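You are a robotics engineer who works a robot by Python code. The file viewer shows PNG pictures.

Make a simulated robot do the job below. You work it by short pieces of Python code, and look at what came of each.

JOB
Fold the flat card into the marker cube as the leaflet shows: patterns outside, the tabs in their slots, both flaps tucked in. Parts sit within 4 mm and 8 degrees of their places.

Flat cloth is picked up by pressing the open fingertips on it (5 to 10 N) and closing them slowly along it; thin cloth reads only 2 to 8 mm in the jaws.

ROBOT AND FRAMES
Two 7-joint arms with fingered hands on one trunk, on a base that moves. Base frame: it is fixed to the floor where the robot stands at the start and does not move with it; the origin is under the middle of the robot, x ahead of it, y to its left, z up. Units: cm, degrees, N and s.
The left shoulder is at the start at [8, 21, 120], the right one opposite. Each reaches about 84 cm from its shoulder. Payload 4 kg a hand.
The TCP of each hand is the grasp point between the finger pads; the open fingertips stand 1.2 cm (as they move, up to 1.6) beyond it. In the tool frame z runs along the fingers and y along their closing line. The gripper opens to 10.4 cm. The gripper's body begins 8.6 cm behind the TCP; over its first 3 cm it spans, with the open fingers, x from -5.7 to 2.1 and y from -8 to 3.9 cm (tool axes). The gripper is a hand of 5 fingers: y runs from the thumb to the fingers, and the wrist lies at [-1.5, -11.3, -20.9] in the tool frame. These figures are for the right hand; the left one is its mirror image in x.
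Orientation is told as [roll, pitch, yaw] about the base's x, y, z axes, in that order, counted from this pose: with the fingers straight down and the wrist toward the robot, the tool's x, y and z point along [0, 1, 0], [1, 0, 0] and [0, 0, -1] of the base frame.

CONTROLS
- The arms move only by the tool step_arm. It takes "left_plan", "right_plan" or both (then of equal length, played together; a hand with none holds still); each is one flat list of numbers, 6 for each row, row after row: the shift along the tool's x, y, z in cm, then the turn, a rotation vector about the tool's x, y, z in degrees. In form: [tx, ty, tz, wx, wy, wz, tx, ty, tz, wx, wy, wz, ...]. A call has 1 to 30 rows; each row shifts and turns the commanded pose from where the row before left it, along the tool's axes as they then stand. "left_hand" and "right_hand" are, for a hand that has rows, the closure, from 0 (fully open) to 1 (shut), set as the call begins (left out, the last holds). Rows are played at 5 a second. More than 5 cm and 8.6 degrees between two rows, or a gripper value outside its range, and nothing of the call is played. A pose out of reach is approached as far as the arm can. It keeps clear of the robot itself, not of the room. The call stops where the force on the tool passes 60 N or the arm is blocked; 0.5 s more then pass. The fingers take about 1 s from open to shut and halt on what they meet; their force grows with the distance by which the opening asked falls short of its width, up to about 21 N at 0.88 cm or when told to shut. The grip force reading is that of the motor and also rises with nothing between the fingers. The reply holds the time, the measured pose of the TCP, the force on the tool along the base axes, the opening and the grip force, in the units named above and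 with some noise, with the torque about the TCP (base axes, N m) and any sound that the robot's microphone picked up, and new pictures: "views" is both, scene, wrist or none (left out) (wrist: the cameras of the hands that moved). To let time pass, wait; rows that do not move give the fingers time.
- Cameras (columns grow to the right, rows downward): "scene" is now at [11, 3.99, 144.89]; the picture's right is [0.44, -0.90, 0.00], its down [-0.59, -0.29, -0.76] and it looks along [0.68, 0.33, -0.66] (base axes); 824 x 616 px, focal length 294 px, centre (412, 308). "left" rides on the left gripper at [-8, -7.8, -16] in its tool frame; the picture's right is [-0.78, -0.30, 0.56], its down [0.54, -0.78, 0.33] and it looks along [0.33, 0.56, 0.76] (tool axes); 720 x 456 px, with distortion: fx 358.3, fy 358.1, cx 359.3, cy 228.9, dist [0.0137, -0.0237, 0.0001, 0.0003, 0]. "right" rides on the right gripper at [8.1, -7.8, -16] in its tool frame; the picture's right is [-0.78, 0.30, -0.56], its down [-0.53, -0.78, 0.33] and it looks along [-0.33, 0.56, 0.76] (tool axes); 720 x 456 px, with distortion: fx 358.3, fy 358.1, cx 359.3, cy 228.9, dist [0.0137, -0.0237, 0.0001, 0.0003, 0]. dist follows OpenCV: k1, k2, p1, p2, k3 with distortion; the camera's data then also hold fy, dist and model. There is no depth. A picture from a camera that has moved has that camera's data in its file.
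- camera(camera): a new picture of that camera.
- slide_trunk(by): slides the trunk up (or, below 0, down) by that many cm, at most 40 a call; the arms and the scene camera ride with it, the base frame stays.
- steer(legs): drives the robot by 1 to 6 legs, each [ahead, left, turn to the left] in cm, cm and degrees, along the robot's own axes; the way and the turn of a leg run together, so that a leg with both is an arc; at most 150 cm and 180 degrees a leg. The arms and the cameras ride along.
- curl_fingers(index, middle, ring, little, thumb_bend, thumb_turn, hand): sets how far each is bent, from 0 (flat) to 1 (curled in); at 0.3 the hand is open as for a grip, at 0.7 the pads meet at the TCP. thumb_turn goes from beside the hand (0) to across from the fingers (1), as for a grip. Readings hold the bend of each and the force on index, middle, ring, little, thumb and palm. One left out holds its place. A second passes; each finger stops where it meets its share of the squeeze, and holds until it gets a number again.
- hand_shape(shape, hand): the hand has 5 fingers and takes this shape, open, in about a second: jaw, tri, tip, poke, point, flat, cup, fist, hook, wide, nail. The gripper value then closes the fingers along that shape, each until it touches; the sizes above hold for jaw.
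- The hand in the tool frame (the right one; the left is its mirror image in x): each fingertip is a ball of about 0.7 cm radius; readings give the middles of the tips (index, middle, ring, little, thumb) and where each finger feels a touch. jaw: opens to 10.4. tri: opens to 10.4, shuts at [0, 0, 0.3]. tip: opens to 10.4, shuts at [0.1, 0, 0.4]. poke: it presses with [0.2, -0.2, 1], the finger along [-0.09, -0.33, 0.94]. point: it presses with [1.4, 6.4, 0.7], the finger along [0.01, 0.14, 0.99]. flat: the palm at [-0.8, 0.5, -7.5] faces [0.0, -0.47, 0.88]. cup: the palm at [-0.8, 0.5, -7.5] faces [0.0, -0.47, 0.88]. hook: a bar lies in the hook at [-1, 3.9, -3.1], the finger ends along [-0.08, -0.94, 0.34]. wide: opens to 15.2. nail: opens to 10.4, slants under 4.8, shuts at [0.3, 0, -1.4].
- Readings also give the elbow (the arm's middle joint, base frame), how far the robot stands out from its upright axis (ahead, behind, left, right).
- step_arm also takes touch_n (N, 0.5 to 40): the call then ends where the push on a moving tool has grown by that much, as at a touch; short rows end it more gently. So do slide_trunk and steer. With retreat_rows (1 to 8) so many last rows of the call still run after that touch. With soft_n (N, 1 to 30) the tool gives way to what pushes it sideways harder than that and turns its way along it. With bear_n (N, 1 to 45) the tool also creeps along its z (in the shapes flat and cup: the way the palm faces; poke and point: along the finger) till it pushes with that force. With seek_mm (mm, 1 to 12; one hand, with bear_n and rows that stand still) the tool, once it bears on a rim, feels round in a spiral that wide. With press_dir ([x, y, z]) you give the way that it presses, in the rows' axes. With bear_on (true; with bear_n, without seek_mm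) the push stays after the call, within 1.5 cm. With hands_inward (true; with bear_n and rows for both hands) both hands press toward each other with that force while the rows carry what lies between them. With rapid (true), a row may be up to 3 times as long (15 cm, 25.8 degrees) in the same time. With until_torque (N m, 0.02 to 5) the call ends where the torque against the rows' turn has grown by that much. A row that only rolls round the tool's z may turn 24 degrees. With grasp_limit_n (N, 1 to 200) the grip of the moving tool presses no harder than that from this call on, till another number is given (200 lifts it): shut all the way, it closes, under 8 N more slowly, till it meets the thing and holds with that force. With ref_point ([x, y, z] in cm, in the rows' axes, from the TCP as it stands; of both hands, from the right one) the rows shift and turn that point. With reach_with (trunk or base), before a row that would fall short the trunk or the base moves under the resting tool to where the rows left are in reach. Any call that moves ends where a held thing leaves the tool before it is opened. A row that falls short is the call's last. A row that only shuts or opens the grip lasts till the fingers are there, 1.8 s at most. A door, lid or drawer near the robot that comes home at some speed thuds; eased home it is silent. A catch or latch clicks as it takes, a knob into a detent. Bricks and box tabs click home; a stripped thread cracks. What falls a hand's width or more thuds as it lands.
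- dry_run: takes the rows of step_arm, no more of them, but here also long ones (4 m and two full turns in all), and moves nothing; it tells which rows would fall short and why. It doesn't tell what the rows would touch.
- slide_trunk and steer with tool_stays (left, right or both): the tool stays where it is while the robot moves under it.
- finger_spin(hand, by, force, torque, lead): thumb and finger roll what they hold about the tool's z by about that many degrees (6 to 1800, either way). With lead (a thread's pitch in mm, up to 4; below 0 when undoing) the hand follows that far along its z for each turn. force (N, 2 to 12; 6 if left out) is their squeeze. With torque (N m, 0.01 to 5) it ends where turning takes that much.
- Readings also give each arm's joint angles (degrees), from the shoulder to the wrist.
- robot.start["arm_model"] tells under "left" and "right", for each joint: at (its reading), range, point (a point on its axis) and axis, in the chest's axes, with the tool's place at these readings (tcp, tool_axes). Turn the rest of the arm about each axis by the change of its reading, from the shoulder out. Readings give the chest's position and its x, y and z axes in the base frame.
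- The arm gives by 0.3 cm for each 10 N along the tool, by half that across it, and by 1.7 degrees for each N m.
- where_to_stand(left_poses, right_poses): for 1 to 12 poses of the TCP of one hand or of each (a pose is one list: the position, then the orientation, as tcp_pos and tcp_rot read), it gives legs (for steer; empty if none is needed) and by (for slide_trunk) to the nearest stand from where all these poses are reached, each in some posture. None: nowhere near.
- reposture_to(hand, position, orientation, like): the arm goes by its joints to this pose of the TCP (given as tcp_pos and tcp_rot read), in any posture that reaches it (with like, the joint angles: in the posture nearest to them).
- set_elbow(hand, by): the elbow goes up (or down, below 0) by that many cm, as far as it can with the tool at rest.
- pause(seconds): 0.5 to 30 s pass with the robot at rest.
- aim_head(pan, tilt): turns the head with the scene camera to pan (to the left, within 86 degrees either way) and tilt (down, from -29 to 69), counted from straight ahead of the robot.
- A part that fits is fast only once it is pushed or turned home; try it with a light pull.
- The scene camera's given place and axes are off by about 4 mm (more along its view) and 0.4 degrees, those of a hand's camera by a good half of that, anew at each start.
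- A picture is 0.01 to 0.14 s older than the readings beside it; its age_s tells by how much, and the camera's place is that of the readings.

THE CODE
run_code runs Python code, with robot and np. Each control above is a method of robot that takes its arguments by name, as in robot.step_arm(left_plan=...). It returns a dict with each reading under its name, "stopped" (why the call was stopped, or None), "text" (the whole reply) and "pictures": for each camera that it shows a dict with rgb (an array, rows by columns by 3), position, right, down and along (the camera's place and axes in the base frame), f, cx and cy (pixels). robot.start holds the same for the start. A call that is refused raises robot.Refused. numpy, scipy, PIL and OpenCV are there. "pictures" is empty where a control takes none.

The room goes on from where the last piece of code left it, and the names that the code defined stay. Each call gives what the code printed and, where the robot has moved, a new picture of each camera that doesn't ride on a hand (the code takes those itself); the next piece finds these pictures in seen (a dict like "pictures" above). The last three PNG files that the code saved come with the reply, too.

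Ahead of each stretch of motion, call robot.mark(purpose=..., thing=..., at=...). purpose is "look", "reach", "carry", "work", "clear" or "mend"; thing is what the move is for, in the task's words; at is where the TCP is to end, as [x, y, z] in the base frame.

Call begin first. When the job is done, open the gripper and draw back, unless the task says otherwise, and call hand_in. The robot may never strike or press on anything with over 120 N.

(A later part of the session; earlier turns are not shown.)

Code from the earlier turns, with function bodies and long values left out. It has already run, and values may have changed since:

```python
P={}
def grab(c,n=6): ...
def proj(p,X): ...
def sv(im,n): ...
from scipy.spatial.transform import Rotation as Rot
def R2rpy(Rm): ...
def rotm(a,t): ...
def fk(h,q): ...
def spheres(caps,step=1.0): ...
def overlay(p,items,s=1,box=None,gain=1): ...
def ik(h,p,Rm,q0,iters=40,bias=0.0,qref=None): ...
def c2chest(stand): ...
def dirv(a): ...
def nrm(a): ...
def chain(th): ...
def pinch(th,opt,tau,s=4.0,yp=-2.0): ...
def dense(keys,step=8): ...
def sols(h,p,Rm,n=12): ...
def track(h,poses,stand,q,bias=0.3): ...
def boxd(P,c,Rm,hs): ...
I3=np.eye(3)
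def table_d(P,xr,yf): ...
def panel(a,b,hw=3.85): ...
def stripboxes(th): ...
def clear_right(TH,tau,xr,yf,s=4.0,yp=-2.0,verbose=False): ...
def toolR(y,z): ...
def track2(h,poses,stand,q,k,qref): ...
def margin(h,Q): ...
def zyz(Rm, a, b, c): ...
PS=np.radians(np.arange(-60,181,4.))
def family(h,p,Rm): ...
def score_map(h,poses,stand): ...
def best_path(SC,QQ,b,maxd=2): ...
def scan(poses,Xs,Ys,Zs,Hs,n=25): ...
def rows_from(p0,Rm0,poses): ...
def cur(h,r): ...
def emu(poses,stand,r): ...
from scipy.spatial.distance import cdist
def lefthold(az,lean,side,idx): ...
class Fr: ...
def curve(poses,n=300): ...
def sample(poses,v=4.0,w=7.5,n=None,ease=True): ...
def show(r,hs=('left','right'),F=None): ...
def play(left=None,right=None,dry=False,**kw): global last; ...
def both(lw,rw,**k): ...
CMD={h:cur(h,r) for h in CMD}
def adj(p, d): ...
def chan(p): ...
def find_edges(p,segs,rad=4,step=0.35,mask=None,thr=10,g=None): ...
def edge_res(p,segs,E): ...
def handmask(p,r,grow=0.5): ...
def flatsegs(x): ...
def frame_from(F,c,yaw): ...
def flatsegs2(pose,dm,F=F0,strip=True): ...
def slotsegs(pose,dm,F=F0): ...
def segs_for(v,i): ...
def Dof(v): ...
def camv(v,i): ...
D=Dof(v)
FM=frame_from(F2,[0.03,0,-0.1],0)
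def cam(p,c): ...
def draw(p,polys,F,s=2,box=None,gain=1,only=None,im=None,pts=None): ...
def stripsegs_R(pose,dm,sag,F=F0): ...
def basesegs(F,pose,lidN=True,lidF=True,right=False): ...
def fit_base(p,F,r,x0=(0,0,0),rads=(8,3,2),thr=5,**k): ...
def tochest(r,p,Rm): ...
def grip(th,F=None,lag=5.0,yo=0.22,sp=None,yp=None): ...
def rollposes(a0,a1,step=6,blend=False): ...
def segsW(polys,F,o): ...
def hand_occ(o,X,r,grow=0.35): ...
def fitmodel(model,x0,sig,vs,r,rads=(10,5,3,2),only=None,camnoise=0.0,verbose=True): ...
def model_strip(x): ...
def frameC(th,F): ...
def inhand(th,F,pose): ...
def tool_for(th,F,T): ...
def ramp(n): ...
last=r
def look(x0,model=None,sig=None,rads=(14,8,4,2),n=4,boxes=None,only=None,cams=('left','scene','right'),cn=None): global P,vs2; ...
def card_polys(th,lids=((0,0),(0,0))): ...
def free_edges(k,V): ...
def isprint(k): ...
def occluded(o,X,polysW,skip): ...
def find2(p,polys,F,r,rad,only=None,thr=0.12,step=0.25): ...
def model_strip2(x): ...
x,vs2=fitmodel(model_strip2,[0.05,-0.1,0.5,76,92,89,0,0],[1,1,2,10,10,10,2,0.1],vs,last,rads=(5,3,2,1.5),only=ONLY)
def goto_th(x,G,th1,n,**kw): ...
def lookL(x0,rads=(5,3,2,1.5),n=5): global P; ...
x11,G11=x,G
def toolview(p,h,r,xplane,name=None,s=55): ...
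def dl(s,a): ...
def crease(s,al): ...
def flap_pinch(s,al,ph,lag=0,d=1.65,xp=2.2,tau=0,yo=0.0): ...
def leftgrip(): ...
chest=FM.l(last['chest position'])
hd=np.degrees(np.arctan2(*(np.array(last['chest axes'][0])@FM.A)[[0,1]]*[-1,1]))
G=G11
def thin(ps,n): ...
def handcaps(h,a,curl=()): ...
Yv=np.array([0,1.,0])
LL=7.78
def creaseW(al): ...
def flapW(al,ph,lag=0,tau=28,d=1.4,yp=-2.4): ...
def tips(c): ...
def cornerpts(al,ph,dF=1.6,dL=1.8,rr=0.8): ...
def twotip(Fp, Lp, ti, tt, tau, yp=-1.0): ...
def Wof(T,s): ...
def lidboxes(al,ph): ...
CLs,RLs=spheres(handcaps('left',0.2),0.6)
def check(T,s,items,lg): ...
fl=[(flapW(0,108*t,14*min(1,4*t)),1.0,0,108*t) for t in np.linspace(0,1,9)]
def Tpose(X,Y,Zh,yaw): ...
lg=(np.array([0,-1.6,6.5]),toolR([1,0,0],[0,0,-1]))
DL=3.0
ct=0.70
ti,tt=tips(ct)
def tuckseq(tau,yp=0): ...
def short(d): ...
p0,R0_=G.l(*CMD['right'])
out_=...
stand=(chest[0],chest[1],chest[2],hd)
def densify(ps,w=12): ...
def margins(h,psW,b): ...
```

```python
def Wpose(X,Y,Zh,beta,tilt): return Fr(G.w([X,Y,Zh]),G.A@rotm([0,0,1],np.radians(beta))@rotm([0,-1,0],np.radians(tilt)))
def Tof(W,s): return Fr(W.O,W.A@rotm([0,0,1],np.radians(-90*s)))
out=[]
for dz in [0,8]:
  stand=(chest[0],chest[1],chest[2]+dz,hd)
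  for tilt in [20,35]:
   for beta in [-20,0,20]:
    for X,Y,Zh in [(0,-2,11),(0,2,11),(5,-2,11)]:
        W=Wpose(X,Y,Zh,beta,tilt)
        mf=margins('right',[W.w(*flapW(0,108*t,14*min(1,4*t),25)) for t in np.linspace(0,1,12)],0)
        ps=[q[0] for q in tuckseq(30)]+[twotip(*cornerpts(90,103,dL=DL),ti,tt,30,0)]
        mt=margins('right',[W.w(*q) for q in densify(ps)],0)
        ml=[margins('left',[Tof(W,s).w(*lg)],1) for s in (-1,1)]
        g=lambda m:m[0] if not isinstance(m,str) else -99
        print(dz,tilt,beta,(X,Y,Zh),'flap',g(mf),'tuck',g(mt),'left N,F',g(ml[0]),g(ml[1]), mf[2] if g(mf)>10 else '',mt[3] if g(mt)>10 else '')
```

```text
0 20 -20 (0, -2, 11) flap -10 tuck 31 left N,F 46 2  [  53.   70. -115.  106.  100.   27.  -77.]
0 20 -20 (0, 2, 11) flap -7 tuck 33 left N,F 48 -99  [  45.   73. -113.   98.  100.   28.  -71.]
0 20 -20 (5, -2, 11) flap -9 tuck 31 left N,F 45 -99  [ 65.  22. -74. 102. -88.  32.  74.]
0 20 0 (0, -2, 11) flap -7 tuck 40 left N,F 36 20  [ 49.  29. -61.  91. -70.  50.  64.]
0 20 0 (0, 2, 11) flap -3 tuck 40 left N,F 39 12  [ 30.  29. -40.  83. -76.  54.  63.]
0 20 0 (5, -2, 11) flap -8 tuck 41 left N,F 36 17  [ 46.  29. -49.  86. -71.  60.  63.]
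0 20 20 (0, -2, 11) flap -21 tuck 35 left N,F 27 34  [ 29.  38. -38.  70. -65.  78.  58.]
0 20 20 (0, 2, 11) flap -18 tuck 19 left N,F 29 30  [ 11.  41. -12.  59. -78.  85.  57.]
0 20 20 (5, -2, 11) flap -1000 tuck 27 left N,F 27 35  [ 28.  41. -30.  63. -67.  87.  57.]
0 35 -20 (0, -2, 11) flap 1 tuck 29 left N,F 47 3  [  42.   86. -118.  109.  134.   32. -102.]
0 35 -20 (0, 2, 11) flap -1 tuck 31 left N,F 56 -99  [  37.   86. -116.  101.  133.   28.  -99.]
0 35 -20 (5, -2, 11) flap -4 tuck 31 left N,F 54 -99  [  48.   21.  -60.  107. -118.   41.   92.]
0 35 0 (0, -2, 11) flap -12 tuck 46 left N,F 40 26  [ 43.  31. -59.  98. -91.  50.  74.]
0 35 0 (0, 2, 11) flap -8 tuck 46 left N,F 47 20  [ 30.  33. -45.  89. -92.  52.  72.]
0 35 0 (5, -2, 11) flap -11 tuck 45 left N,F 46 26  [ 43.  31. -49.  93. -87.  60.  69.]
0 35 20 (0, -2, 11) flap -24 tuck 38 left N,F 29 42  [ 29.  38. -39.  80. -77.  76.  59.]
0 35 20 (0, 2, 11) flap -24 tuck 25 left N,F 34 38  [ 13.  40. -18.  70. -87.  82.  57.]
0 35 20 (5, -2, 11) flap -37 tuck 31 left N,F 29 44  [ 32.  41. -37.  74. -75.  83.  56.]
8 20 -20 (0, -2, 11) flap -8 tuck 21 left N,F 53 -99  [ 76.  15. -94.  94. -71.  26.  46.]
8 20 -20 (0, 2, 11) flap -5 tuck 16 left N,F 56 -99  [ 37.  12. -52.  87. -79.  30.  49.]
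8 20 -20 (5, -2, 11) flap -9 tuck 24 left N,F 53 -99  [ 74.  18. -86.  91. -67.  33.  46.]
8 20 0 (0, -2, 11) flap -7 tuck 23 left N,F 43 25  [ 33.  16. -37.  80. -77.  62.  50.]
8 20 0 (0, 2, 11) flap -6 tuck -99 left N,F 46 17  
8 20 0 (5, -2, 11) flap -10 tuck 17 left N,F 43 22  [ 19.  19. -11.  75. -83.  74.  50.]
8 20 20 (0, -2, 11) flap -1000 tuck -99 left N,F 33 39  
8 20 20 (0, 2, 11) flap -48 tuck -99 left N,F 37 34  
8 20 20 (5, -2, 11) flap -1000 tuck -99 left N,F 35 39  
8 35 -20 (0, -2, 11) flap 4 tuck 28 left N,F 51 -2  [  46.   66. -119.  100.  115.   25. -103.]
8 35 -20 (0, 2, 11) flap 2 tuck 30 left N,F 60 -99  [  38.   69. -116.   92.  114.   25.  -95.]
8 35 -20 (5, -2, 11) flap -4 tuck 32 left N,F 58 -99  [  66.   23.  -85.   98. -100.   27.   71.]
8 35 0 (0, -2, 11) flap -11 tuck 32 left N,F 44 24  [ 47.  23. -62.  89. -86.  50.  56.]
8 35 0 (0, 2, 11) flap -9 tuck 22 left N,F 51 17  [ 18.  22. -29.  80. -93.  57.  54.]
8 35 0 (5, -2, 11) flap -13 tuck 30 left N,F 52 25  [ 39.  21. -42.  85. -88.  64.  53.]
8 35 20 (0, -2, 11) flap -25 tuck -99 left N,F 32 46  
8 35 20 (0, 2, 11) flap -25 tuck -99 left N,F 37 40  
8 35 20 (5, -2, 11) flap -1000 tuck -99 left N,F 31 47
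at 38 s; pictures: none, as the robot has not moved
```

```python
stand=(chest[0],chest[1],chest[2],hd);M,c=c2chest(stand)
for tilt,beta,tau in [(0,0,25),(25,0,25),(25,-15,25),(25,0,12),(0,0,12)]:
    W=Wpose(0,-2,11,beta,tilt);print(tilt,beta,tau)
    for t in np.linspace(0,1,6):
        p,Rm=FM.l(*W.w(*flapW(0,108*t,14*min(1,4*t),tau)));Q,El=family('right',M@(p-c),M@Rm)
        print('  ',round(108*t),(p+Rm@np.array([-1.5,-11.3,-20.9])).round(),*[Q[0,j].round() for j in (15,20,25)])
```

```text
0 0 25
   0 [ 21. -24.  22.] [  14.   15.   -0.   98. -137.   81.  -52.] [  56.   22.  -54.   98. -126.   70.  -41.] [  69.   36.  -78.   98. -117.   57.  -32.]
   22 [ 14. -24.  25.] [   1.   12.   -0.  108. -167.   75.  -58.] [  51.   21.  -60.  108. -160.   71.  -42.] [  62.   37.  -82.  108. -154.   65.  -25.]
   43 [  8. -24.  24.] [-10.   9.  -0. 111. 167.  68. -60.] [ 48.  19. -68. 111. 173.  71. -43.] [ 55.  35. -87. 111. 179.  73. -25.]
   65 [  4. -24.  22.] [-20.   6.  -0. 109. 143.  62. -58.] [ 47.  18. -78. 109. 149.  71. -43.] [ 50.  34. -92. 109. 157.  78. -29.]
   86 [  0. -24.  18.] [-27.   3.  -0. 103. 118.  57. -53.] [ 48.  16. -87. 103. 126.  70. -44.] [ 46.  32. -98. 103. 136.  82. -33.]
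   108 [ -1. -24.  13.] [-30.   1.  -1.  95.  92.  55. -46.] [ 51.  15. -94.  95. 104.  69. -43.] [  45.   29. -103.   95.  117.   83.  -38.]
25 0 25
   0 [ 15. -24.  30.] [   3.   19.   -0.  111. -162.   87.  -51.] [  42.   26.  -48.  111. -152.   80.  -36.] [  57.   41.  -72.  111. -144.   72.  -22.]
   22 [  7. -24.  29.] [-13.  15.  -0. 115. 165.  79. -61.] [ 33.  24. -54. 115. 174.  83. -44.] [  46.   39.  -77.  115. -178.   83.  -27.]
   43 [  2. -24.  26.] [-23.  11.  -0. 113. 140.  70. -63.] [ 30.  21. -64. 113. 148.  80. -49.] [ 40.  37. -83. 113. 157.  88. -35.]
   65 [ -1. -24.  22.] [-30.   7.  -0. 108. 118.  63. -62.] [ 33.  18. -74. 108. 126.  76. -52.] [ 38.  34. -90. 108. 137.  89. -42.]
   86 [ -3. -24.  17.] [-33.   3.  -0. 101.  94.  57. -56.] [ 40.  16. -85. 101. 106.  72. -54.] [ 39.  31. -97. 101. 117.  86. -48.]
   108 [ -2. -24.  12.] [-31.   1.  -0.  93.  69.  53. -49.] [ 49.  15. -95.  93.  85.  67. -53.] [  43.   29. -103.   93.   99.   82.  -52.]
25 -15 25
   0 [  9. -27.  30.] [ -8.  12.  -0. 121. 180.  86. -32.] [  45.   22.  -62.  121. -172.   85.  -14.] [  56.   38.  -81.  121. -164.   81.    3.]
   22 [  1. -25.  29.] [-26.  14.  -0. 117. 145.  89. -42.] [ 23.  23. -57. 117. 157.  97. -27.] [ 36.  39. -79. 117. 170. 102. -10.]
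   43 [ -4. -24.  26.] [-35.  13.   0. 110. 122.  87. -48.] [ 13.  22. -58. 110. 135.  99. -38.] [ 25.  37. -80. 110. 149. 110. -25.]
   65 [ -7. -23.  22.] [-40.  12.   0. 102. 105.  84. -52.] [ 10.  20. -61. 102. 117.  98. -47.] [ 20.  35. -83. 102. 132. 111. -38.]
   86 [ -8. -23.  17.] [-42.   9.   0.  95.  88.  80. -56.] [ 12.  18. -66.  95. 102.  95. -54.] [ 20.  32. -87.  95. 116. 109. -50.]
   108 [ -8. -23.  12.] [-41.   6.   0.  88.  72.  76. -58.] [ 19.  16. -73.  88.  86.  90. -61.] [ 23.  30. -92.  88. 101. 104. -60.]
25 0 12
   0 [ 11. -25.  28.] [  -5.   12.   -0.  115. -175.   75.  -37.] [  46.   22.  -61.  115. -168.   73.  -20.] [  58.   38.  -81.  115. -163.   69.   -3.]
   22 [  4. -26.  25.] [-18.   7.  -0. 115. 154.  65. -44.] [ 45.  19. -72. 115. 158.  72. -27.] [ 51.  36. -89. 115. 165.  77. -11.]
   43 [  1. -26.  22.] [-25.   3.  -0. 110. 129.  56. -43.] [ 48.  17. -85. 110. 134.  68. -31.] [ 48.  33. -96. 110. 142.  79. -18.]
   65 [ -0. -26.  18.] [-25.   0.  -3. 105. 105.  49. -39.] [ 55.  16. -95. 105. 114.  64. -33.] [  49.   32. -102.  105.  123.   78.  -25.]
   86 [  0. -26.  13.] [-28.  -2.   0.  98.  79.  45. -32.] [  63.   15. -104.   98.   93.   60.  -33.] [  53.   30. -107.   98.  105.   75.  -31.]
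   108 [  2. -26.   9.] [-24.  -3.   0.  92.  51.  43. -22.] [  72.   14. -110.   92.   71.   55.  -32.] [  58.   28. -111.   92.   86.   69.  -35.]
0 0 12
   0 [ 17. -25.  22.] [   7.    9.   -1.  105. -149.   71.  -36.] [  64.   19.  -68.  105. -142.   62.  -22.] [  71.   35.  -87.  105. -138.   52.   -8.]
   22 [ 10. -25.  22.] [  -5.    5.   -1.  110. -180.   62.  -41.] [  62.   18.  -79.  110. -177.   61.  -23.] [  65.   34.  -93.  110. -175.   60.   -4.]
   43 [  6. -26.  20.] [-14.   2.  -1. 109. 154.  54. -40.] [ 62.  17. -89. 109. 156.  61. -23.] [ 60.  33. -98. 109. 160.  67.  -6.]
   65 [  3. -26.  17.] [-25.  -1.   3. 105. 128.  49. -35.] [ 64.  16. -98. 105. 133.  61. -23.] [  56.   31. -103.  105.  140.   72.  -10.]
   86 [  1. -26.  13.] [-26.  -2.   0.  99. 101.  46. -28.] [  66.   15. -105.   99.  111.   60.  -23.] [  55.   30. -108.   99.  121.   74.  -15.]
   108 [  1. -26.   9.] [-26.  -3.   0.  91.  73.  45. -19.] [  70.   14. -110.   91.   89.   59.  -22.] [  56.   28. -111.   91.  103.   73.  -20.]
at 38 s; pictures: none, as the robot has not moved
```

```python
g=lambda m:m[0] if not isinstance(m,str) else -99
for tilt in [0,10,20]:
   for beta in [-30,-15,0,15,30]:
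    for X,Y,Zh in [(0,-3,8),(0,-3,12)]:
        W=Wpose(X,Y,Zh,beta,tilt)
        mf=margins('right',[W.w(*flapW(0,108*t,14*min(1,4*t),28)) for t in np.linspace(0,1,12)],1)
        ps=[q[0] for q in tuckseq(30)]+[twotip(*cornerpts(90,103,dL=DL),ti,tt,30,0)]
        mt=margins('right',[W.w(*q) for q in densify(ps)],0)
        ml=[margins('left',[Tof(W,s).w(*lg)],1) for s in (-1,1)]
        print(tilt,beta,(X,Y,Zh),'flap',g(mf),'tuck',g(mt),'left N,F',g(ml[0]),g(ml[1]),'clear flap',check(Tof(W,1),1,fl,lg).min(0)[:2].round(1),check(Tof(W,-1),-1,fl,lg).min(0)[0].round(1),'tuck',check(Tof(W,1),1,tuckseq(30),lg).min(0)[1].round(1),*(mf[1:] if g(mf)>10 else ''))
```

```text
0 -30 (0, -3, 8) flap -3 tuck 9 left N,F 38 -99 clear flap [5.5 3.9] 2.9 tuck 1.9
0 -30 (0, -3, 12) flap -3 tuck 15 left N,F 34 -99 clear flap [5.5 7.4] 2.9 tuck 2.7
0 -15 (0, -3, 8) flap 2 tuck 22 left N,F 32 -99 clear flap [5.5 3.1] 2.9 tuck -0.5
0 -15 (0, -3, 12) flap 17 tuck 25 left N,F 29 -99 clear flap [5.5 7. ] 2.9 tuck 1.7 [16. 16. 16.] [ 86.  14. -85. 114.  39. -67. 153.] [ 17.  14. -68.  93. -78. -94. 130.]
0 0 (0, -3, 8) flap 29 tuck 31 left N,F 28 7 clear flap [5.5 4. ] 2.9 tuck -2.1 [24. 24. 28.] [ 65.  23. -65.  95.  59. -66. 132.] [  51.   20. -102.   93.  -71.  -77.  140.]
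0 0 (0, -3, 12) flap 33 tuck 35 left N,F 25 3 clear flap [5.5 7.5] 2.9 tuck 0.1 [20. 28. 32.] [ 57.  23. -52.  99.  57. -74. 136.] [ 47.  24. -99.  99. -65. -81. 134.]
0 15 (0, -3, 8) flap 30 tuck 28 left N,F 24 18 clear flap [5.5 4.7] 2.9 tuck -2.4 [40. 28. 28.] [ 53.  41. -64.  76.  81. -66. 118.] [  66.   20. -105.   94.  -72.  -50.  141.]
0 15 (0, -3, 12) flap 37 tuck 40 left N,F 21 15 clear flap [5.5 7.9] 2.9 tuck -1.6 [44. 36. 36.] [ 54.  46. -66.  80.  84. -67. 124.] [  60.   27. -103.  100.  -61.  -57.  135.]
0 30 (0, -3, 8) flap 29 tuck -99 left N,F 22 28 clear flap [5.5 4.7] 2.9 tuck -0.4 [60. 28. 28.] [ 40.  58. -72.  52. 107. -69.  98.] [ 66.  20. -94.  90. -73. -24. 142.]
0 30 (0, -3, 12) flap 37 tuck 20 left N,F 18 24 clear flap [5.5 7.9] 2.9 tuck -1.4 [68. 40. 40.] [ 43.  65. -79.  57. 115. -67. 102.] [ 62.  31. -97.  96. -57. -33. 135.]
10 -30 (0, -3, 8) flap -7 tuck 17 left N,F 44 -99 clear flap [5.5 6.1] 2.9 tuck 2.8
10 -30 (0, -3, 12) flap -4 tuck 20 left N,F 40 -99 clear flap [5.5 9.9] 2.9 tuck 4.2
10 -15 (0, -3, 8) flap 16 tuck 26 left N,F 38 6 clear flap [5.5 5.6] 2.9 tuck 0.8 [16. 16. 16.] [ 86.  14. -90. 115.  27. -67. 154.] [ 17.  13. -71.  86. -85. -93. 131.]
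10 -15 (0, -3, 12) flap 18 tuck 30 left N,F 34 3 clear flap [5.5 9.5] 2.9 tuck 3.0 [12. 16. 16.] [ 62.  12. -63. 119.  26. -77. 154.] [ 15.  14. -67.  92. -85. -93. 124.]
10 0 (0, -3, 8) flap 32 tuck 32 left N,F 33 17 clear flap [5.5 6.4] 2.9 tuck -0.8 [24. 28. 32.] [ 62.  24. -63. 101.  49. -69. 136.] [  48.   23. -103.   92.  -76.  -81.  136.]
10 0 (0, -3, 12) flap 32 tuck 38 left N,F 29 14 clear flap [ 5.5 10. ] 2.9 tuck 1.3 [16. 28. 32.] [ 47.  23. -42. 105.  45. -80. 137.] [  46.   24. -100.   98.  -73.  -81.  129.]
10 15 (0, -3, 8) flap 31 tuck 31 left N,F 28 27 clear flap [5.5 6.9] 2.9 tuck -0.8 [40. 32. 32.] [ 54.  42. -65.  84.  72. -66. 122.] [  63.   23. -107.   93.  -80.  -55.  141.]
10 15 (0, -3, 12) flap 37 tuck 41 left N,F 23 24 clear flap [ 5.5 10.4] 2.9 tuck 0.1 [40. 36. 36.] [ 53.  45. -61.  88.  72. -70. 127.] [  60.   27. -104.  100.  -71.  -58.  133.]
10 30 (0, -3, 8) flap 20 tuck -99 left N,F 23 36 clear flap [5.5 6.9] 2.9 tuck 0.5 [64. 32. 32.] [ 45.  61. -77.  63. 103. -62. 102.] [ 66.  23. -98.  90. -89. -29. 152.]
10 30 (0, -3, 12) flap 34 tuck 23 left N,F 19 33 clear flap [ 5.5 10.4] 2.9 tuck -0.1 [64. 32. 32.] [ 46.  65. -75.  67. 103. -65. 106.] [ 64.  24. -95.  96. -74. -28. 137.]
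20 -30 (0, -3, 8) flap -2 tuck 21 left N,F 52 -99 clear flap [5.5 7.5] 2.9 tuck 4.0
20 -30 (0, -3, 12) flap -3 tuck 25 left N,F 47 -99 clear flap [ 5.5 10.8] 2.9 tuck 5.8
20 -15 (0, -3, 8) flap 17 tuck 29 left N,F 46 12 clear flap [5.5 8.1] 2.9 tuck 2.2 [12. 16. 16.] [ 62.  12. -70. 119.  14. -76. 154.] [ 15.  13. -69.  84. -92. -92. 125.]
20 -15 (0, -3, 12) flap 15 tuck 32 left N,F 42 9 clear flap [ 5.5 12.1] 2.9 tuck 4.6 [ 8. 16. 12.] [ 30.  13. -36. 122.  14. -86. 152.] [  7.  11. -57.  91. -95. -88. 117.]
20 0 (0, -3, 8) flap 32 tuck 35 left N,F 37 23 clear flap [5.5 8.5] 2.9 tuck 0.1 [20. 28. 32.] [ 53.  23. -56. 107.  36. -75. 137.] [  47.   22. -103.   90.  -83.  -81.  131.]
20 0 (0, -3, 12) flap 30 tuck 40 left N,F 34 21 clear flap [ 5.5 12.5] 2.9 tuck 2.6 [20. 24. 28.] [ 46.  27. -47. 110.  37. -82. 141.] [ 46.  21. -98.  97. -83. -77. 123.]
20 15 (0, -3, 8) flap 32 tuck 34 left N,F 31 33 clear flap [5.5 8.9] 2.9 tuck 0.7 [36. 32. 32.] [ 52.  40. -61.  92.  59. -69. 125.] [  63.   23. -107.   92.  -89.  -56.  140.]
20 15 (0, -3, 12) flap 35 tuck 43 left N,F 27 31 clear flap [ 5.5 12.8] 2.9 tuck 0.8 [40. 32. 32.] [ 52.  46. -61.  94.  63. -72. 131.] [  61.   24. -104.   99.  -82.  -55.  131.]
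20 30 (0, -3, 8) flap 16 tuck -99 left N,F 25 43 clear flap [5.5 9.1] 2.9 tuck 1.8 [64. 48. 48.] [ 48.  62. -78.  73.  93. -58. 107.] [  61.   33. -106.   89.  -91.  -43.  156.]
20 30 (0, -3, 12) flap 27 tuck 26 left N,F 22 40 clear flap [ 5.5 12.4] 2.9 tuck 1.7 [56. 32. 32.] [ 46.  61. -68.  76.  87. -66. 111.] [ 65.  24. -96.  96. -91. -29. 145.]
at 38 s; pictures: none, as the robot has not moved
```

```python
G=model_strip2(np.r_[x11[:6],0,0.04])[1];GT=G
pl0,Rl0=G.l(*CMD['left'])
lw=[G.w(pl0+[0.6,0,2.2],Rl0),G.w(np.array([-0.4,6.6,7.4]),lg[1]),G.w(np.array([0,2.5,7.5]),lg[1]),G.w(lg[0]+[0,0.2,0.5],lg[1]),G.w(*lg)]
a=sample([CMD['left']]+lw,v=1.8,w=4)
p0,R0_=G.l(*CMD['right'])
rw=[G.w(p0+[0,-4.5,0.6],R0_),G.w(p0+[3,-11,5],rotm([0,1,0],np.radians(15))@R0_)]
b=sample([CMD['right']]+rw,v=1.8,w=4);print(len(a),len(b))
b+=[b[-1]]*(len(a)-len(b))
CL0,RL0=spheres(handcaps('left',0),0.5);CRo,RRo=spheres(handcaps('right',0.72),0.5)
for (p,Rm),(q,Rq) in zip(a,b):
    p,Rm=G.l(p,Rm);q,Rq=G.l(q,Rq);WL=CL0@Rm.T+p;WR=CRo@Rq.T+q
    walls=[panel(np.array([-4,0,0.]),np.array([-4,0,8.])),panel(np.array([4,0,0.]),np.array([4,0,8.])),panel(np.array([-4,0,8.]),np.array([4,0,8.]))]
    print(p.round(1),'L-tube',min((boxd(WL,*w)-RL0).min() for w in walls).round(1),'R-tube',min((boxd(WR,*w)-RRo).min() for w in walls).round(1),'R-lid',(boxd(WR,np.zeros(3),I3,np.array([4,14.6,0.1]))-RRo).min().round(1),'hands',(cdist(WL,WR)-RL0[:,None]-RRo[None]).min().round(1))
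d=play(a,b,dry=True)
```

```text
11 9
[-5.6  7.7  2.6] L-tube 1.8 R-tube 0.9 R-lid 2.7 hands 7.7
[-5.   7.6  4.1] L-tube 1.9 R-tube 0.8 R-lid 2.9 hands 9.7
[-3.8  7.4  5.4] L-tube 1.9 R-tube 1.7 R-lid 3.1 hands 11.4
[-2.5  7.2  6.4] L-tube 1.7 R-tube 2.9 R-lid 3.6 hands 12.6
[-1.   6.8  7.2] L-tube 1.5 R-tube 4.1 R-lid 4.2 hands 13.7
[0.  5.7 7.5] L-tube 1.1 R-tube 5.2 R-lid 5.0 hands 13.3
[0.  3.9 7.5] L-tube 0.7 R-tube 6.2 R-lid 6.0 hands 12.3
[0.  2.2 7.5] L-tube 0.7 R-tube 7.3 R-lid 7.1 hands 11.2
[0.  0.5 7.4] L-tube 0.7 R-tube 7.8 R-lid 7.6 hands 10.2
[ 0.  -1.2  7.1] L-tube 0.6 R-tube 7.8 R-lid 7.6 hands 9.0
[ 0.  -1.6  6.5] L-tube 0.3 R-tube 7.8 R-lid 7.6 hands 8.5
dry 11 every row is in reach
left fingertips at the last pose, as now bent (base frame): [[69.5, 22.7, 87.7], [71.1, 23.1, 87.6], [72.8, 23.6, 88.0], [74.1, 24.3, 89.9], [66.3, 33.9, 88.1]]
right fingertips at the last pose, as now bent (base frame): [[56.9, 28.0, 90.6], [57.1, 28.0, 92.3], [56.9, 28.0, 93.9], [55.8, 27.8, 95.6], [58.3, 23.7, 91.2]]
at 38 s; pictures: scene
```

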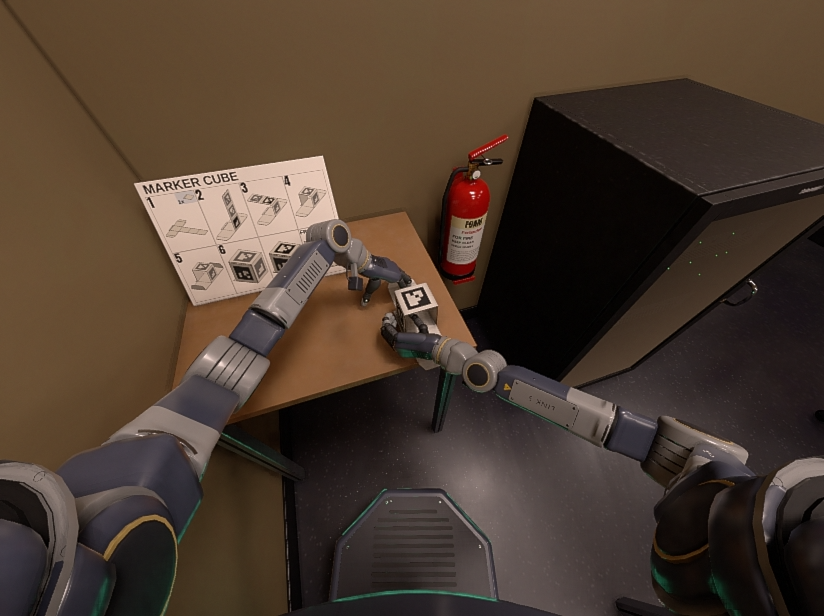

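```python
a=[(p+G.A@np.array([-0.22,0,0])*min(1,i/5),Rm) for i,(p,Rm) in enumerate(a)]
robot.mark(purpose="reach",thing="folded tube",at=a[-1][0].round(1).tolist())
r=play(a,b);show(r)
def model_tube(x,F=None):
    # x: position(3), rotation vector(3, deg), lean, lidN, flapN, lidF, flapF
    F=F or GT;pl=card_polys([90+x[6],90-x[6],90+x[6]],((x[7],x[8]),(x[9],x[10])))
    for k in range(3): pl.pop('slot%d'%k)
    Rr=Rot.from_rotvec(np.radians(x[3:6])).as_matrix();c=np.array([0,0,4.])
    return pl,Fr(F.w(np.array(x[:3])+c-Rr@c),F.A@Rr)
def look2(F,x0,sig,cams=('left','right','scene'),rads=(10,5,3,2),n=4,cn=None,only=None,boxes=None,newpics=True,gain=1.3):
    global P,vs2
    if newpics:
        P=dict(P)
        for c in ['left','right','scene']: P[c]=grab(c,n)
    vs=[cam(P[c],c) for c in cams];m=lambda x:model_tube(x,F)
    x,vs2=fitmodel(m,x0,sig,vs,last,rads=rads,camnoise=cn or [dict(left=0,scene=0.3,right=0.3)[c] for c in cams],only=only)
    pl,Gn=m(x);B=dict(left=None,right=None);B.update(boxes or {})
    if 'scene' not in B:
        u=proj(P['scene'],Gn.w([0,0,4]))[0].astype(int);B['scene']=(u[0]-100,u[1]-80,u[0]+100,u[1]+80)
    for c in ['left','right','scene']:
        q=vs2[cams.index(c)] if c in cams else cam(P[c],c)
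        b=B[c];w=(b[2]-b[0]) if b else 720
        sv(draw(q,pl,Gn,1150/w,b,gain=gain),c+'.png')
    return x,Gn
D['right']=np.array([-0.15,-0.12,0,0,0,0])
xt,Gn=look2(GT,np.r_[np.zeros(6),1,0,0,0,0],[.5,.5,.1,.5,.5,2,2,1,1,1,1],cams=('left','scene'))
```

```text
t 41.0 stopped None []
  left tcp [-0.2  -1.95  6.04] err [-0.13 -0.24 -0.5 ] [-0.2  1.4 -0.3] F [0.6 0.2 0.7] T [-0.05 -0.02 -0.01] gap 10.34 ff [0.1, 0.1, 0.0, 0.0, 0.0, 0.0] 
     q [12.6, 50.3, -49.5, 71.7, 57.6, -76.3, -34.3] elbow [-35. -16.  18.]
  right tcp [ -1.11 -12.97   9.02] err [-0.15 -0.11 -0.13] [-0.2  0.2  0.3] F [0.3 0.5 0.3] T [ 0.    0.01 -0.03] gap 2.79 ff [0.1, 0.0, 0.1, 0.0, 0.0, 0.0] 
     q [66.2, 63.3, -138.0, 109.2, -109.2, -27.1, 69.5] elbow [ 31. -51.  26.]
fit [-0.   -0.05 -0.06  0.65 -0.5  -0.32  0.87  1.64  0.57 -2.29  5.13] cam [-0.   -0.    0.    0.63  0.08 -0.93] [(335, 0.12), (186, 0.3)]
at 41 s; pictures: scene, left.png, right.png, scene.png
```

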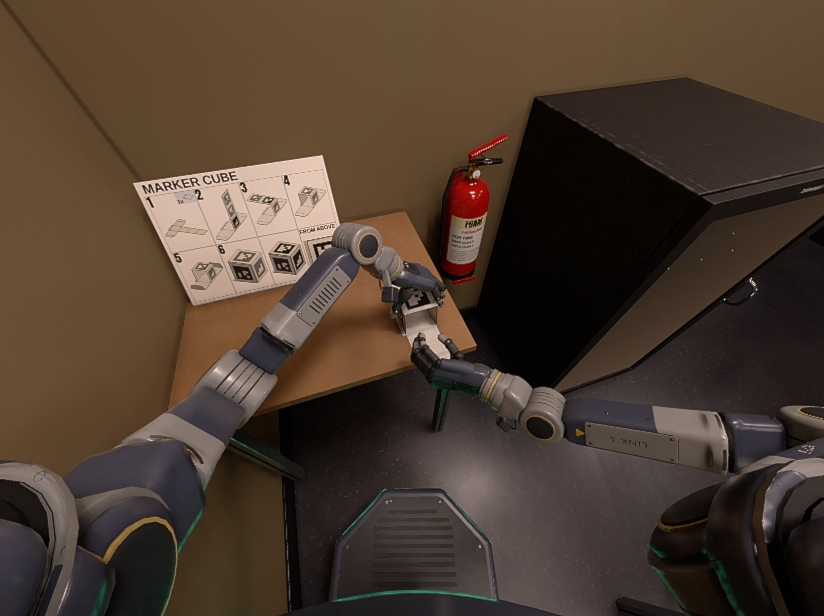

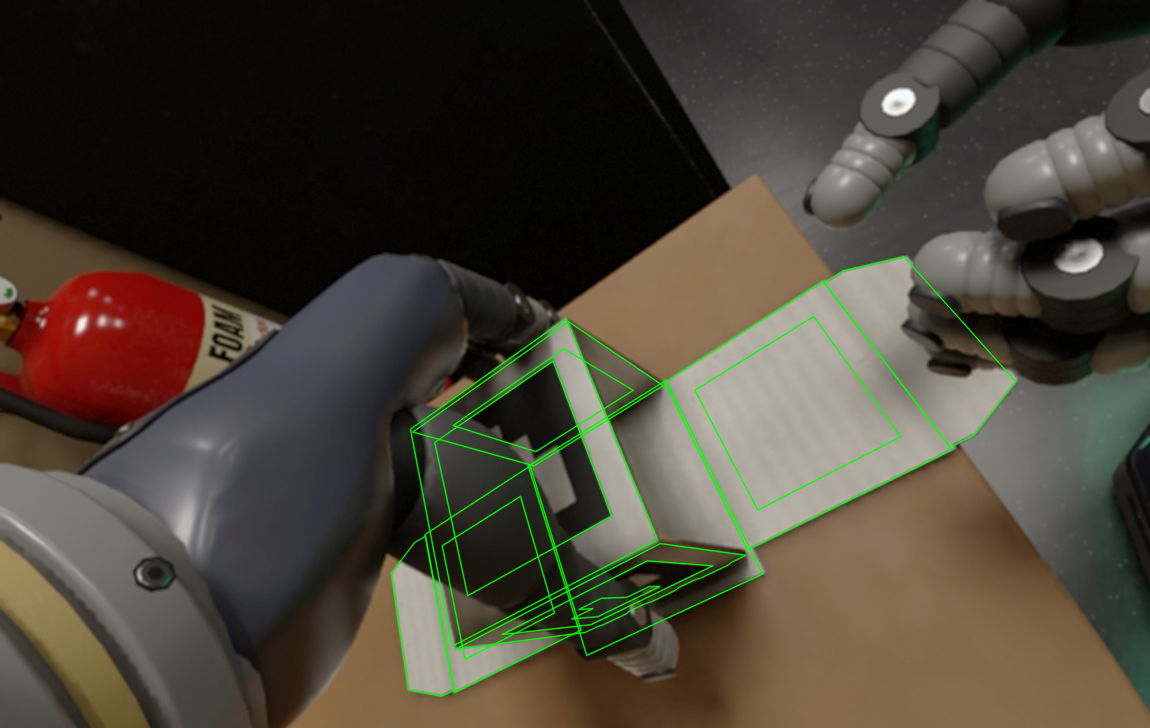

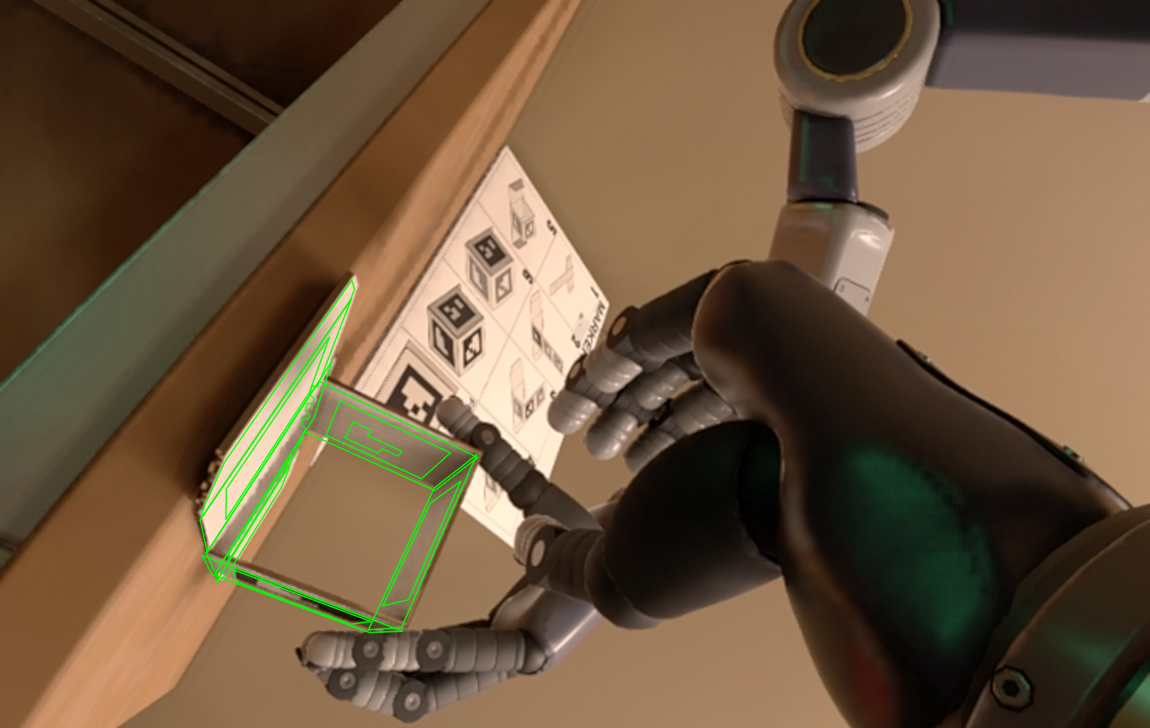

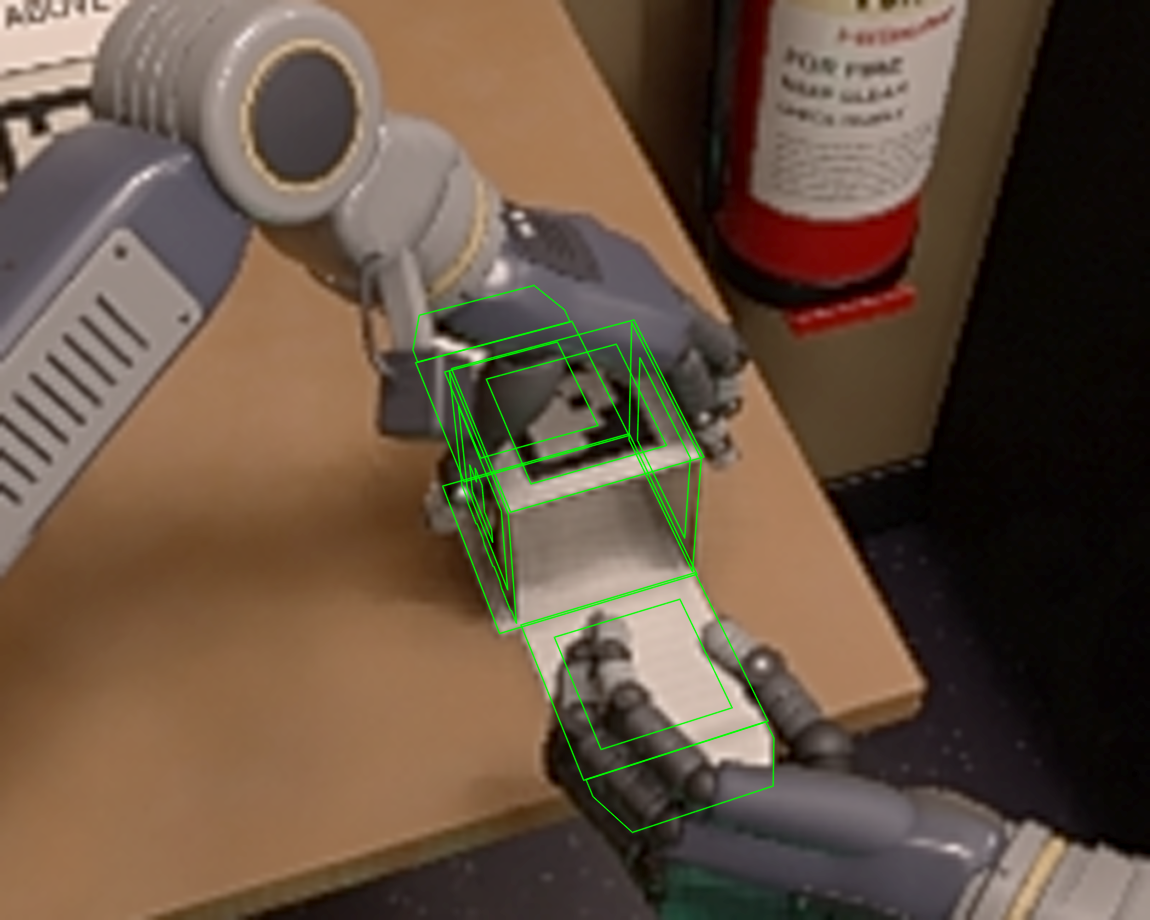

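```python
CMD['left']=cur('left',last)
tg=GT.w(np.array([-0.1,-1.7,6.3]),lg[1])
robot.mark(purpose="reach",thing="folded tube",at=tg[0].round(1).tolist())
r=play(left=[tg,tg,tg],left_hand=1.0,grasp_limit_n=15);show(r,['left']);print(r.get('left_touch'),r['left_fingertips'],r['left_gripper_force'])
xt,Gn=look2(GT,np.r_[np.zeros(6),1,0,0,0,0],[.5,.5,.2,1,1,2,2,1,1,1,1],cams=('left','right'))
```

```text
t 42.0 stopped None []
  left tcp [ 0.13 -1.88  6.42] err [ 0.08 -0.07  0.08] [-0.1 -0.4 -0.3] F [ 0.7 -0.   0.2] T [-0.01  0.01 -0.02] gap 7.68 ff [1.4, 0.8, 0.4, 0.0, 2.9, 0.0] 
     q [12.9, 49.8, -48.9, 72.2, 58.1, -75.4, -35.0] elbow [-35. -16.  17.]
[[-0.54, 4.12, 0.38], [1.12, 4.15, 0.38], [2.72, 4.02, 0.05], None, [0.01, -4.12, 0.25]] [[-0.63, 4.64, 0.38], [1.06, 4.73, 0.41], [2.68, 4.57, -0.02], [4.3, 5.0, -1.64], [-0.07, -4.76, 0.26]] 5.3
fit [ 0.02  0.11  0.04  0.07  0.15  0.05  1.51  1.07 -0.48 -0.25  1.9 ] cam [-0.   -0.   -0.    0.33  0.11  0.05] [(373, 0.28), (348, 0.17)]
at 42 s; pictures: scene, left.png, right.png, scene.png
```

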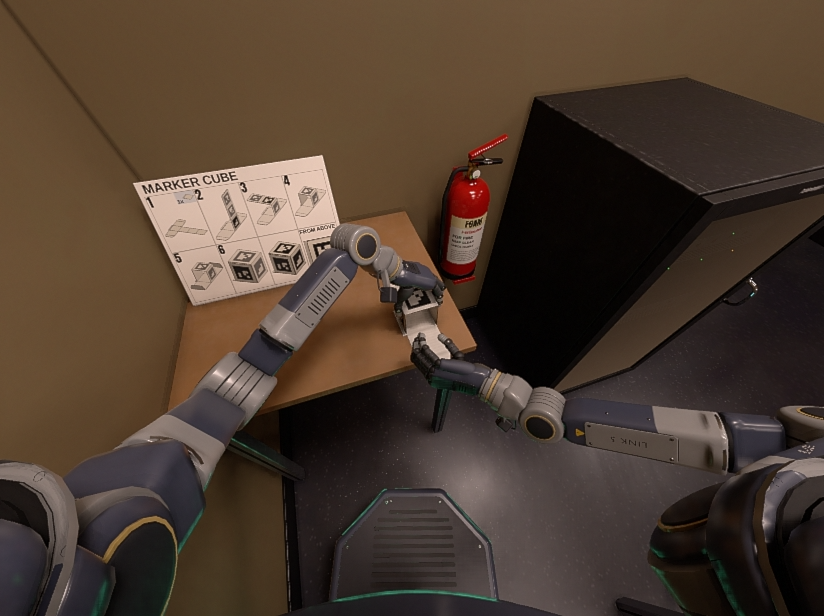

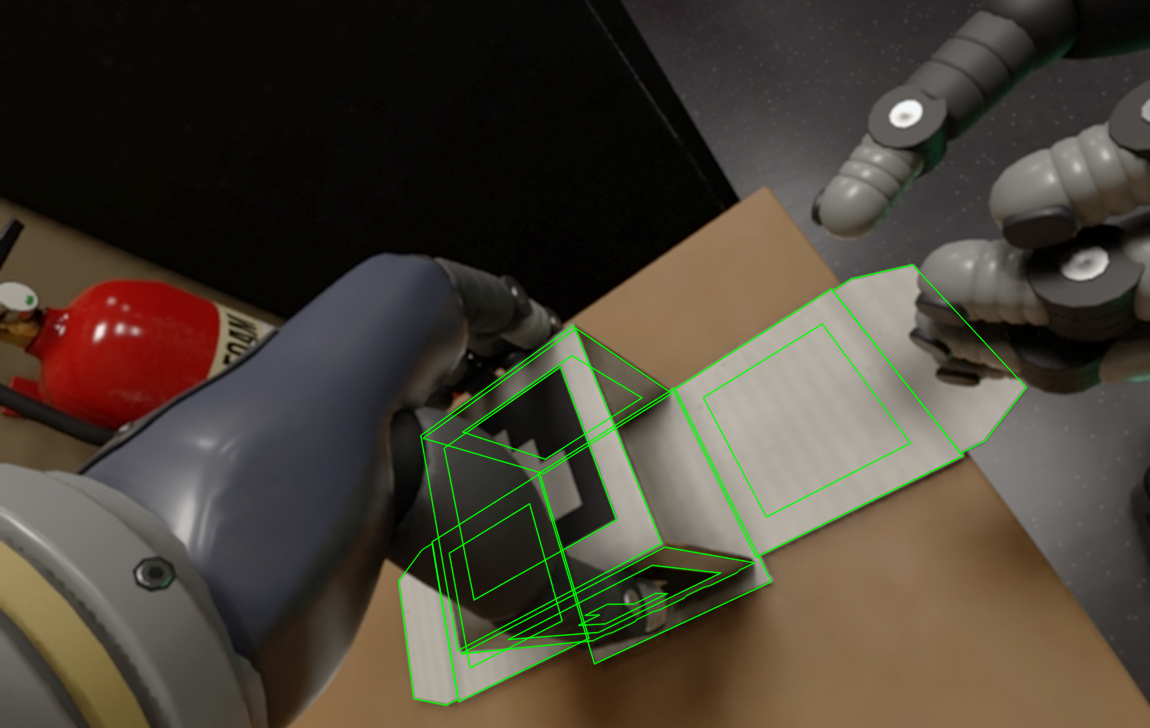

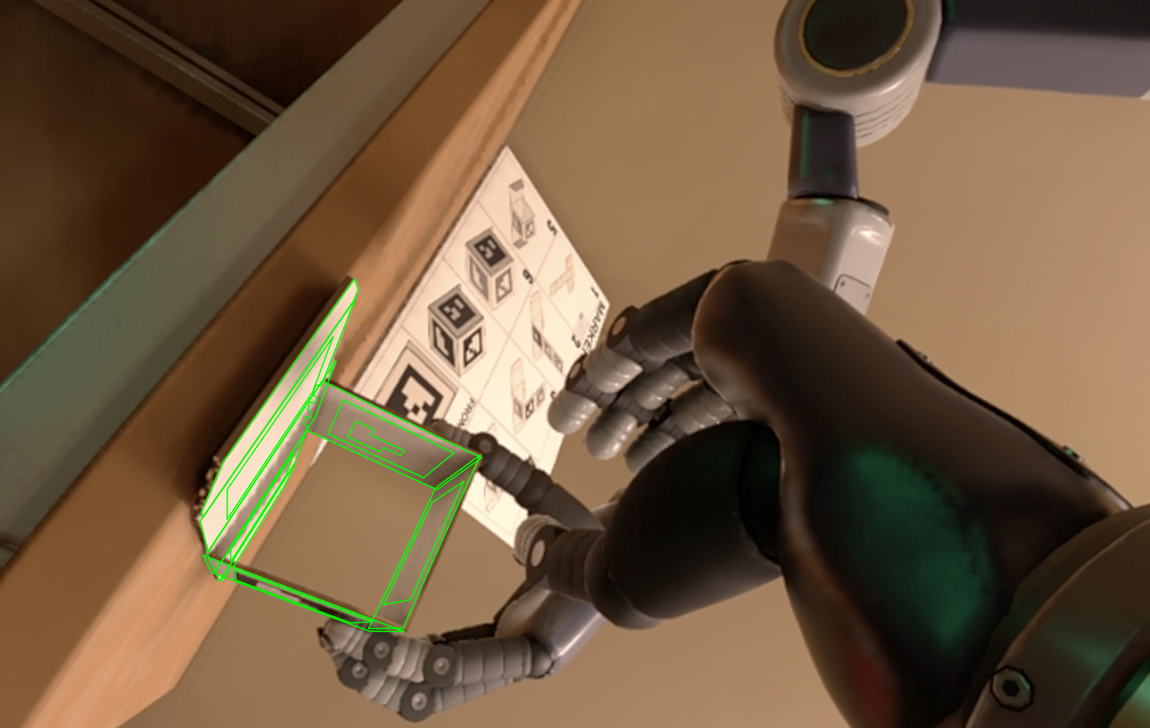

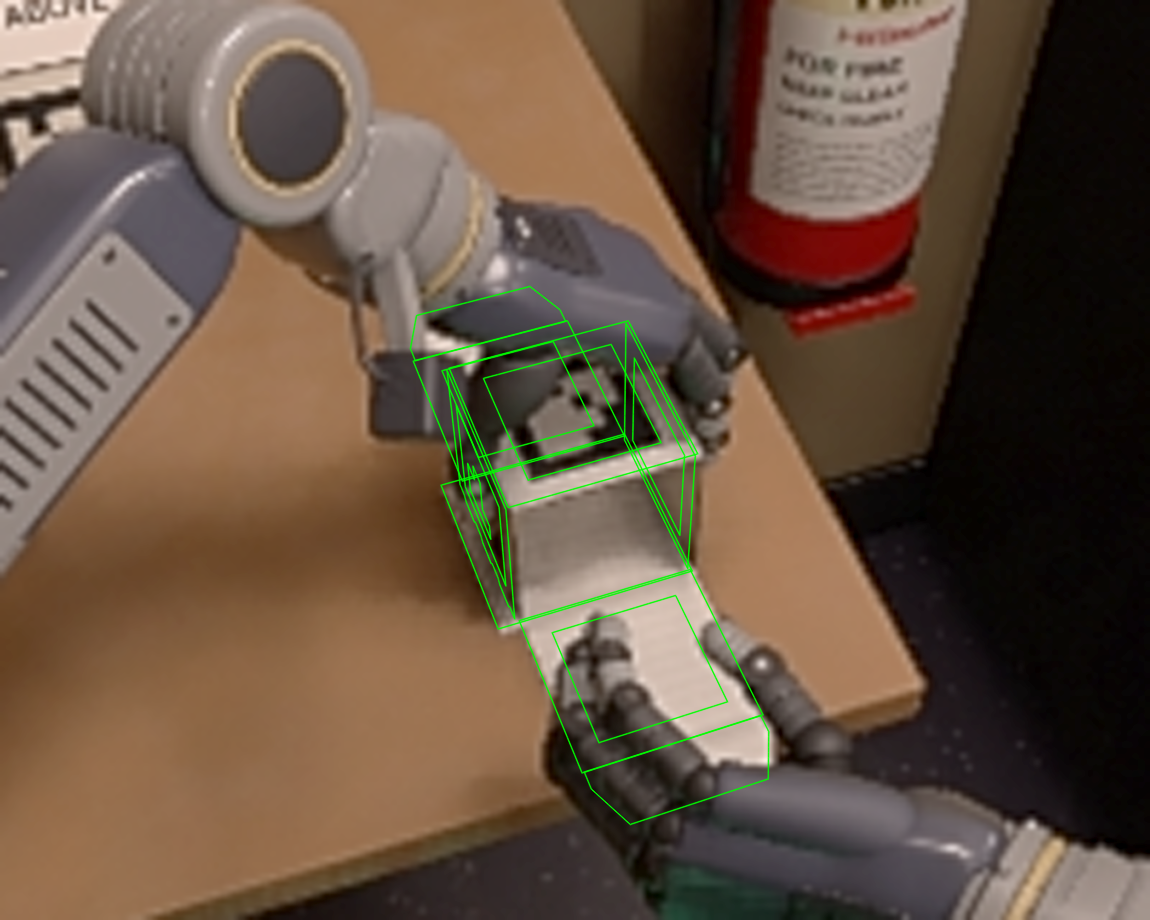

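```python
G=GT
T0=model_tube(np.r_[xt[:3],0,0,xt[5],xt[6:]],GT)[1]
LG=T0.l(*cur('left',last));print(LG)
WF=Wpose(0,-3,12,12,15);WN=Wpose(0,-3,12,-3,15)
def back(ps,d): return ps[0]-d*ps[1][:,2],ps[1]
def frompose(r,p,Rm):
    A=np.array(r['chest axes']).T;return np.array(r['chest position'])+A@p,A@Rm
def jpath_check(q1,obst,c=0.6,n=12):
    q0=np.array(last['right_joint angles']);C,Rr=spheres(handcaps('right',c),0.7)
    pl,Rl=cur('left',last);WL=CLs@Rl.T+pl
    for t in np.linspace(0,1,n):
        tt_,Rm,pts,_=fk('right',q0+(q1-q0)*t);p,Rm=frompose(last,tt_,Rm);Pw=C@Rm.T+p
        print(FM.l(p).round(),'table',(table_d(FM.l(Pw),11.2,-12.3)-Rr).min().round(1),'left',(cdist(Pw,WL)-Rr[:,None]-RLs[None]).min().round(1),'card',(boxd(obst.l(Pw),np.array([0,0,4.]),I3,np.array([5,14.6,4.2]))-Rr).min().round(1),'elbow',FM.l(frompose(last,pts[3],I3)[0]).round())
pre=WF.w(*back(flapW(0,0),7));print(FM.l(pre[0]))
Q,El=family('right',*tochest(last,*pre))
for j in (21,23,25): print(np.degrees(PS[j]),Q[1,j])
q1=Q[1,24];jpath_check(q1,T0)
```

```text
(array([-0.04, -1.89,  6.34]), array([[ 0.01,  1.  ,  0.01],
       [ 1.  , -0.01, -0.  ],
       [-0.  ,  0.01, -1.  ]]))
[17.87 -8.1  16.05]
24.000000000000004 [ 56.66  33.89 -45.37  99.09  61.35 -86.58 121.45]
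32.0 [ 63.19  38.6  -55.84  99.09  66.26 -81.12 124.15]
40.0 [ 67.79  43.89 -64.5   99.09  70.99 -75.45 126.42]
[ -1. -13.   9.] table 8.1 left 8.5 card -0.5 elbow [ 32. -51.  26.]
[ 4. -9. 12.] table 10.5 left 3.0 card 2.2 elbow [ 31. -51.  25.]
[ 9. -6. 14.] table 11.9 left 2.0 card 5.4 elbow [ 31. -51.  23.]
[14. -4. 15.] table 13.0 left 7.1 card 6.4 elbow [ 30. -51.  22.]
[19. -3. 15.] table 14.2 left 12.1 card 8.0 elbow [ 29. -51.  21.]
[22. -3. 14.] table 15.2 left 12.6 card 11.9 elbow [ 29. -51.  20.]
[25. -4. 13.] table 15.5 left 15.0 card 14.9 elbow [ 28. -51.  19.]
[25. -5. 11.] table 15.3 left 16.0 card 16.5 elbow [ 27. -52.  18.]
[25. -6. 11.] table 14.8 left 15.4 card 16.0 elbow [ 26. -52.  17.]
[23. -6. 11.] table 14.5 left 14.2 card 14.9 elbow [ 25. -52.  16.]
[20. -7. 13.] table 12.1 left 13.3 card 14.1 elbow [ 24. -52.  15.]
[18. -8. 16.] table 13.0 left 12.4 card 11.1 elbow [ 23. -52.  15.]
at 42 s; pictures: none, as the robot has not moved
```

```python
p0,R0_=FM.l(*CMD['right']);p1,R1_=FM.l(*pre)
def unroll(t): return rotm([0,1,0],np.radians(t))@R0_
best=None
for name,wps in dict(A=[(p0+[9,-2,5],unroll(60)),(np.array([17,-12,16.]),rotm([0,0,1],np.radians(25))@unroll(150))],B=[(p0+[9,-2,5],rotm([0,0,1],np.radians(10))@unroll(60)),(np.array([17,-10,16.]),rotm([0,0,1],np.radians(35))@unroll(160))],C=[(p0+[9,-2,5],unroll(60)),(np.array([17,-10,18.]),rotm([1,0,0],np.radians(-25))@rotm([0,0,1],np.radians(20))@unroll(160))]).items():
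    b=sample([CMD['right']]+[FM.w(*q) for q in wps]+[pre],v=4,w=7.8)
    fold=[WF.w(*flapW(0,108*t,14*min(1,4*t))) for t in np.linspace(0,1,6)]
    d=robot.dry_run(right_plan=rows_from(*CMD['right'],thin(b,24)+fold).ravel().tolist());print(name,len(b),d['text'].split('\n')[0][:300])
```

```text
A 35 right hand would fall short: row 10, 11, 12, 13, 14, 15, 16, 17, 18, 19, 20, 21, 22, 23, 24, 25, 26 (row 10: joint 3, 7 at its end (1 is at the shoulder); short by 0.7 cm and 4.0 degrees; another posture of the arm reaches the last pose; with reach_with the robot looks for a place from which the row
B 35 right hand would fall short: row 9, 10, 11, 12, 13, 14, 15, 16, 17, 18, 19, 20, 21, 22, 23, 24, 25, 26 (row 9: joint 3, 7 at its end (1 is at the shoulder); short by 1.0 cm and 8.0 degrees; another posture of the arm reaches the last pose; with reach_with the robot looks for a place from which the r
C 34 right hand would fall short: row 13 (row 13: joint 7 at its end (1 is at the shoulder); short by 0.5 cm and 8.0 degrees; another posture of the arm reaches the last pose; with reach_with the robot looks for a place from which the rows are in reach)
at 42 s; pictures: scene
```

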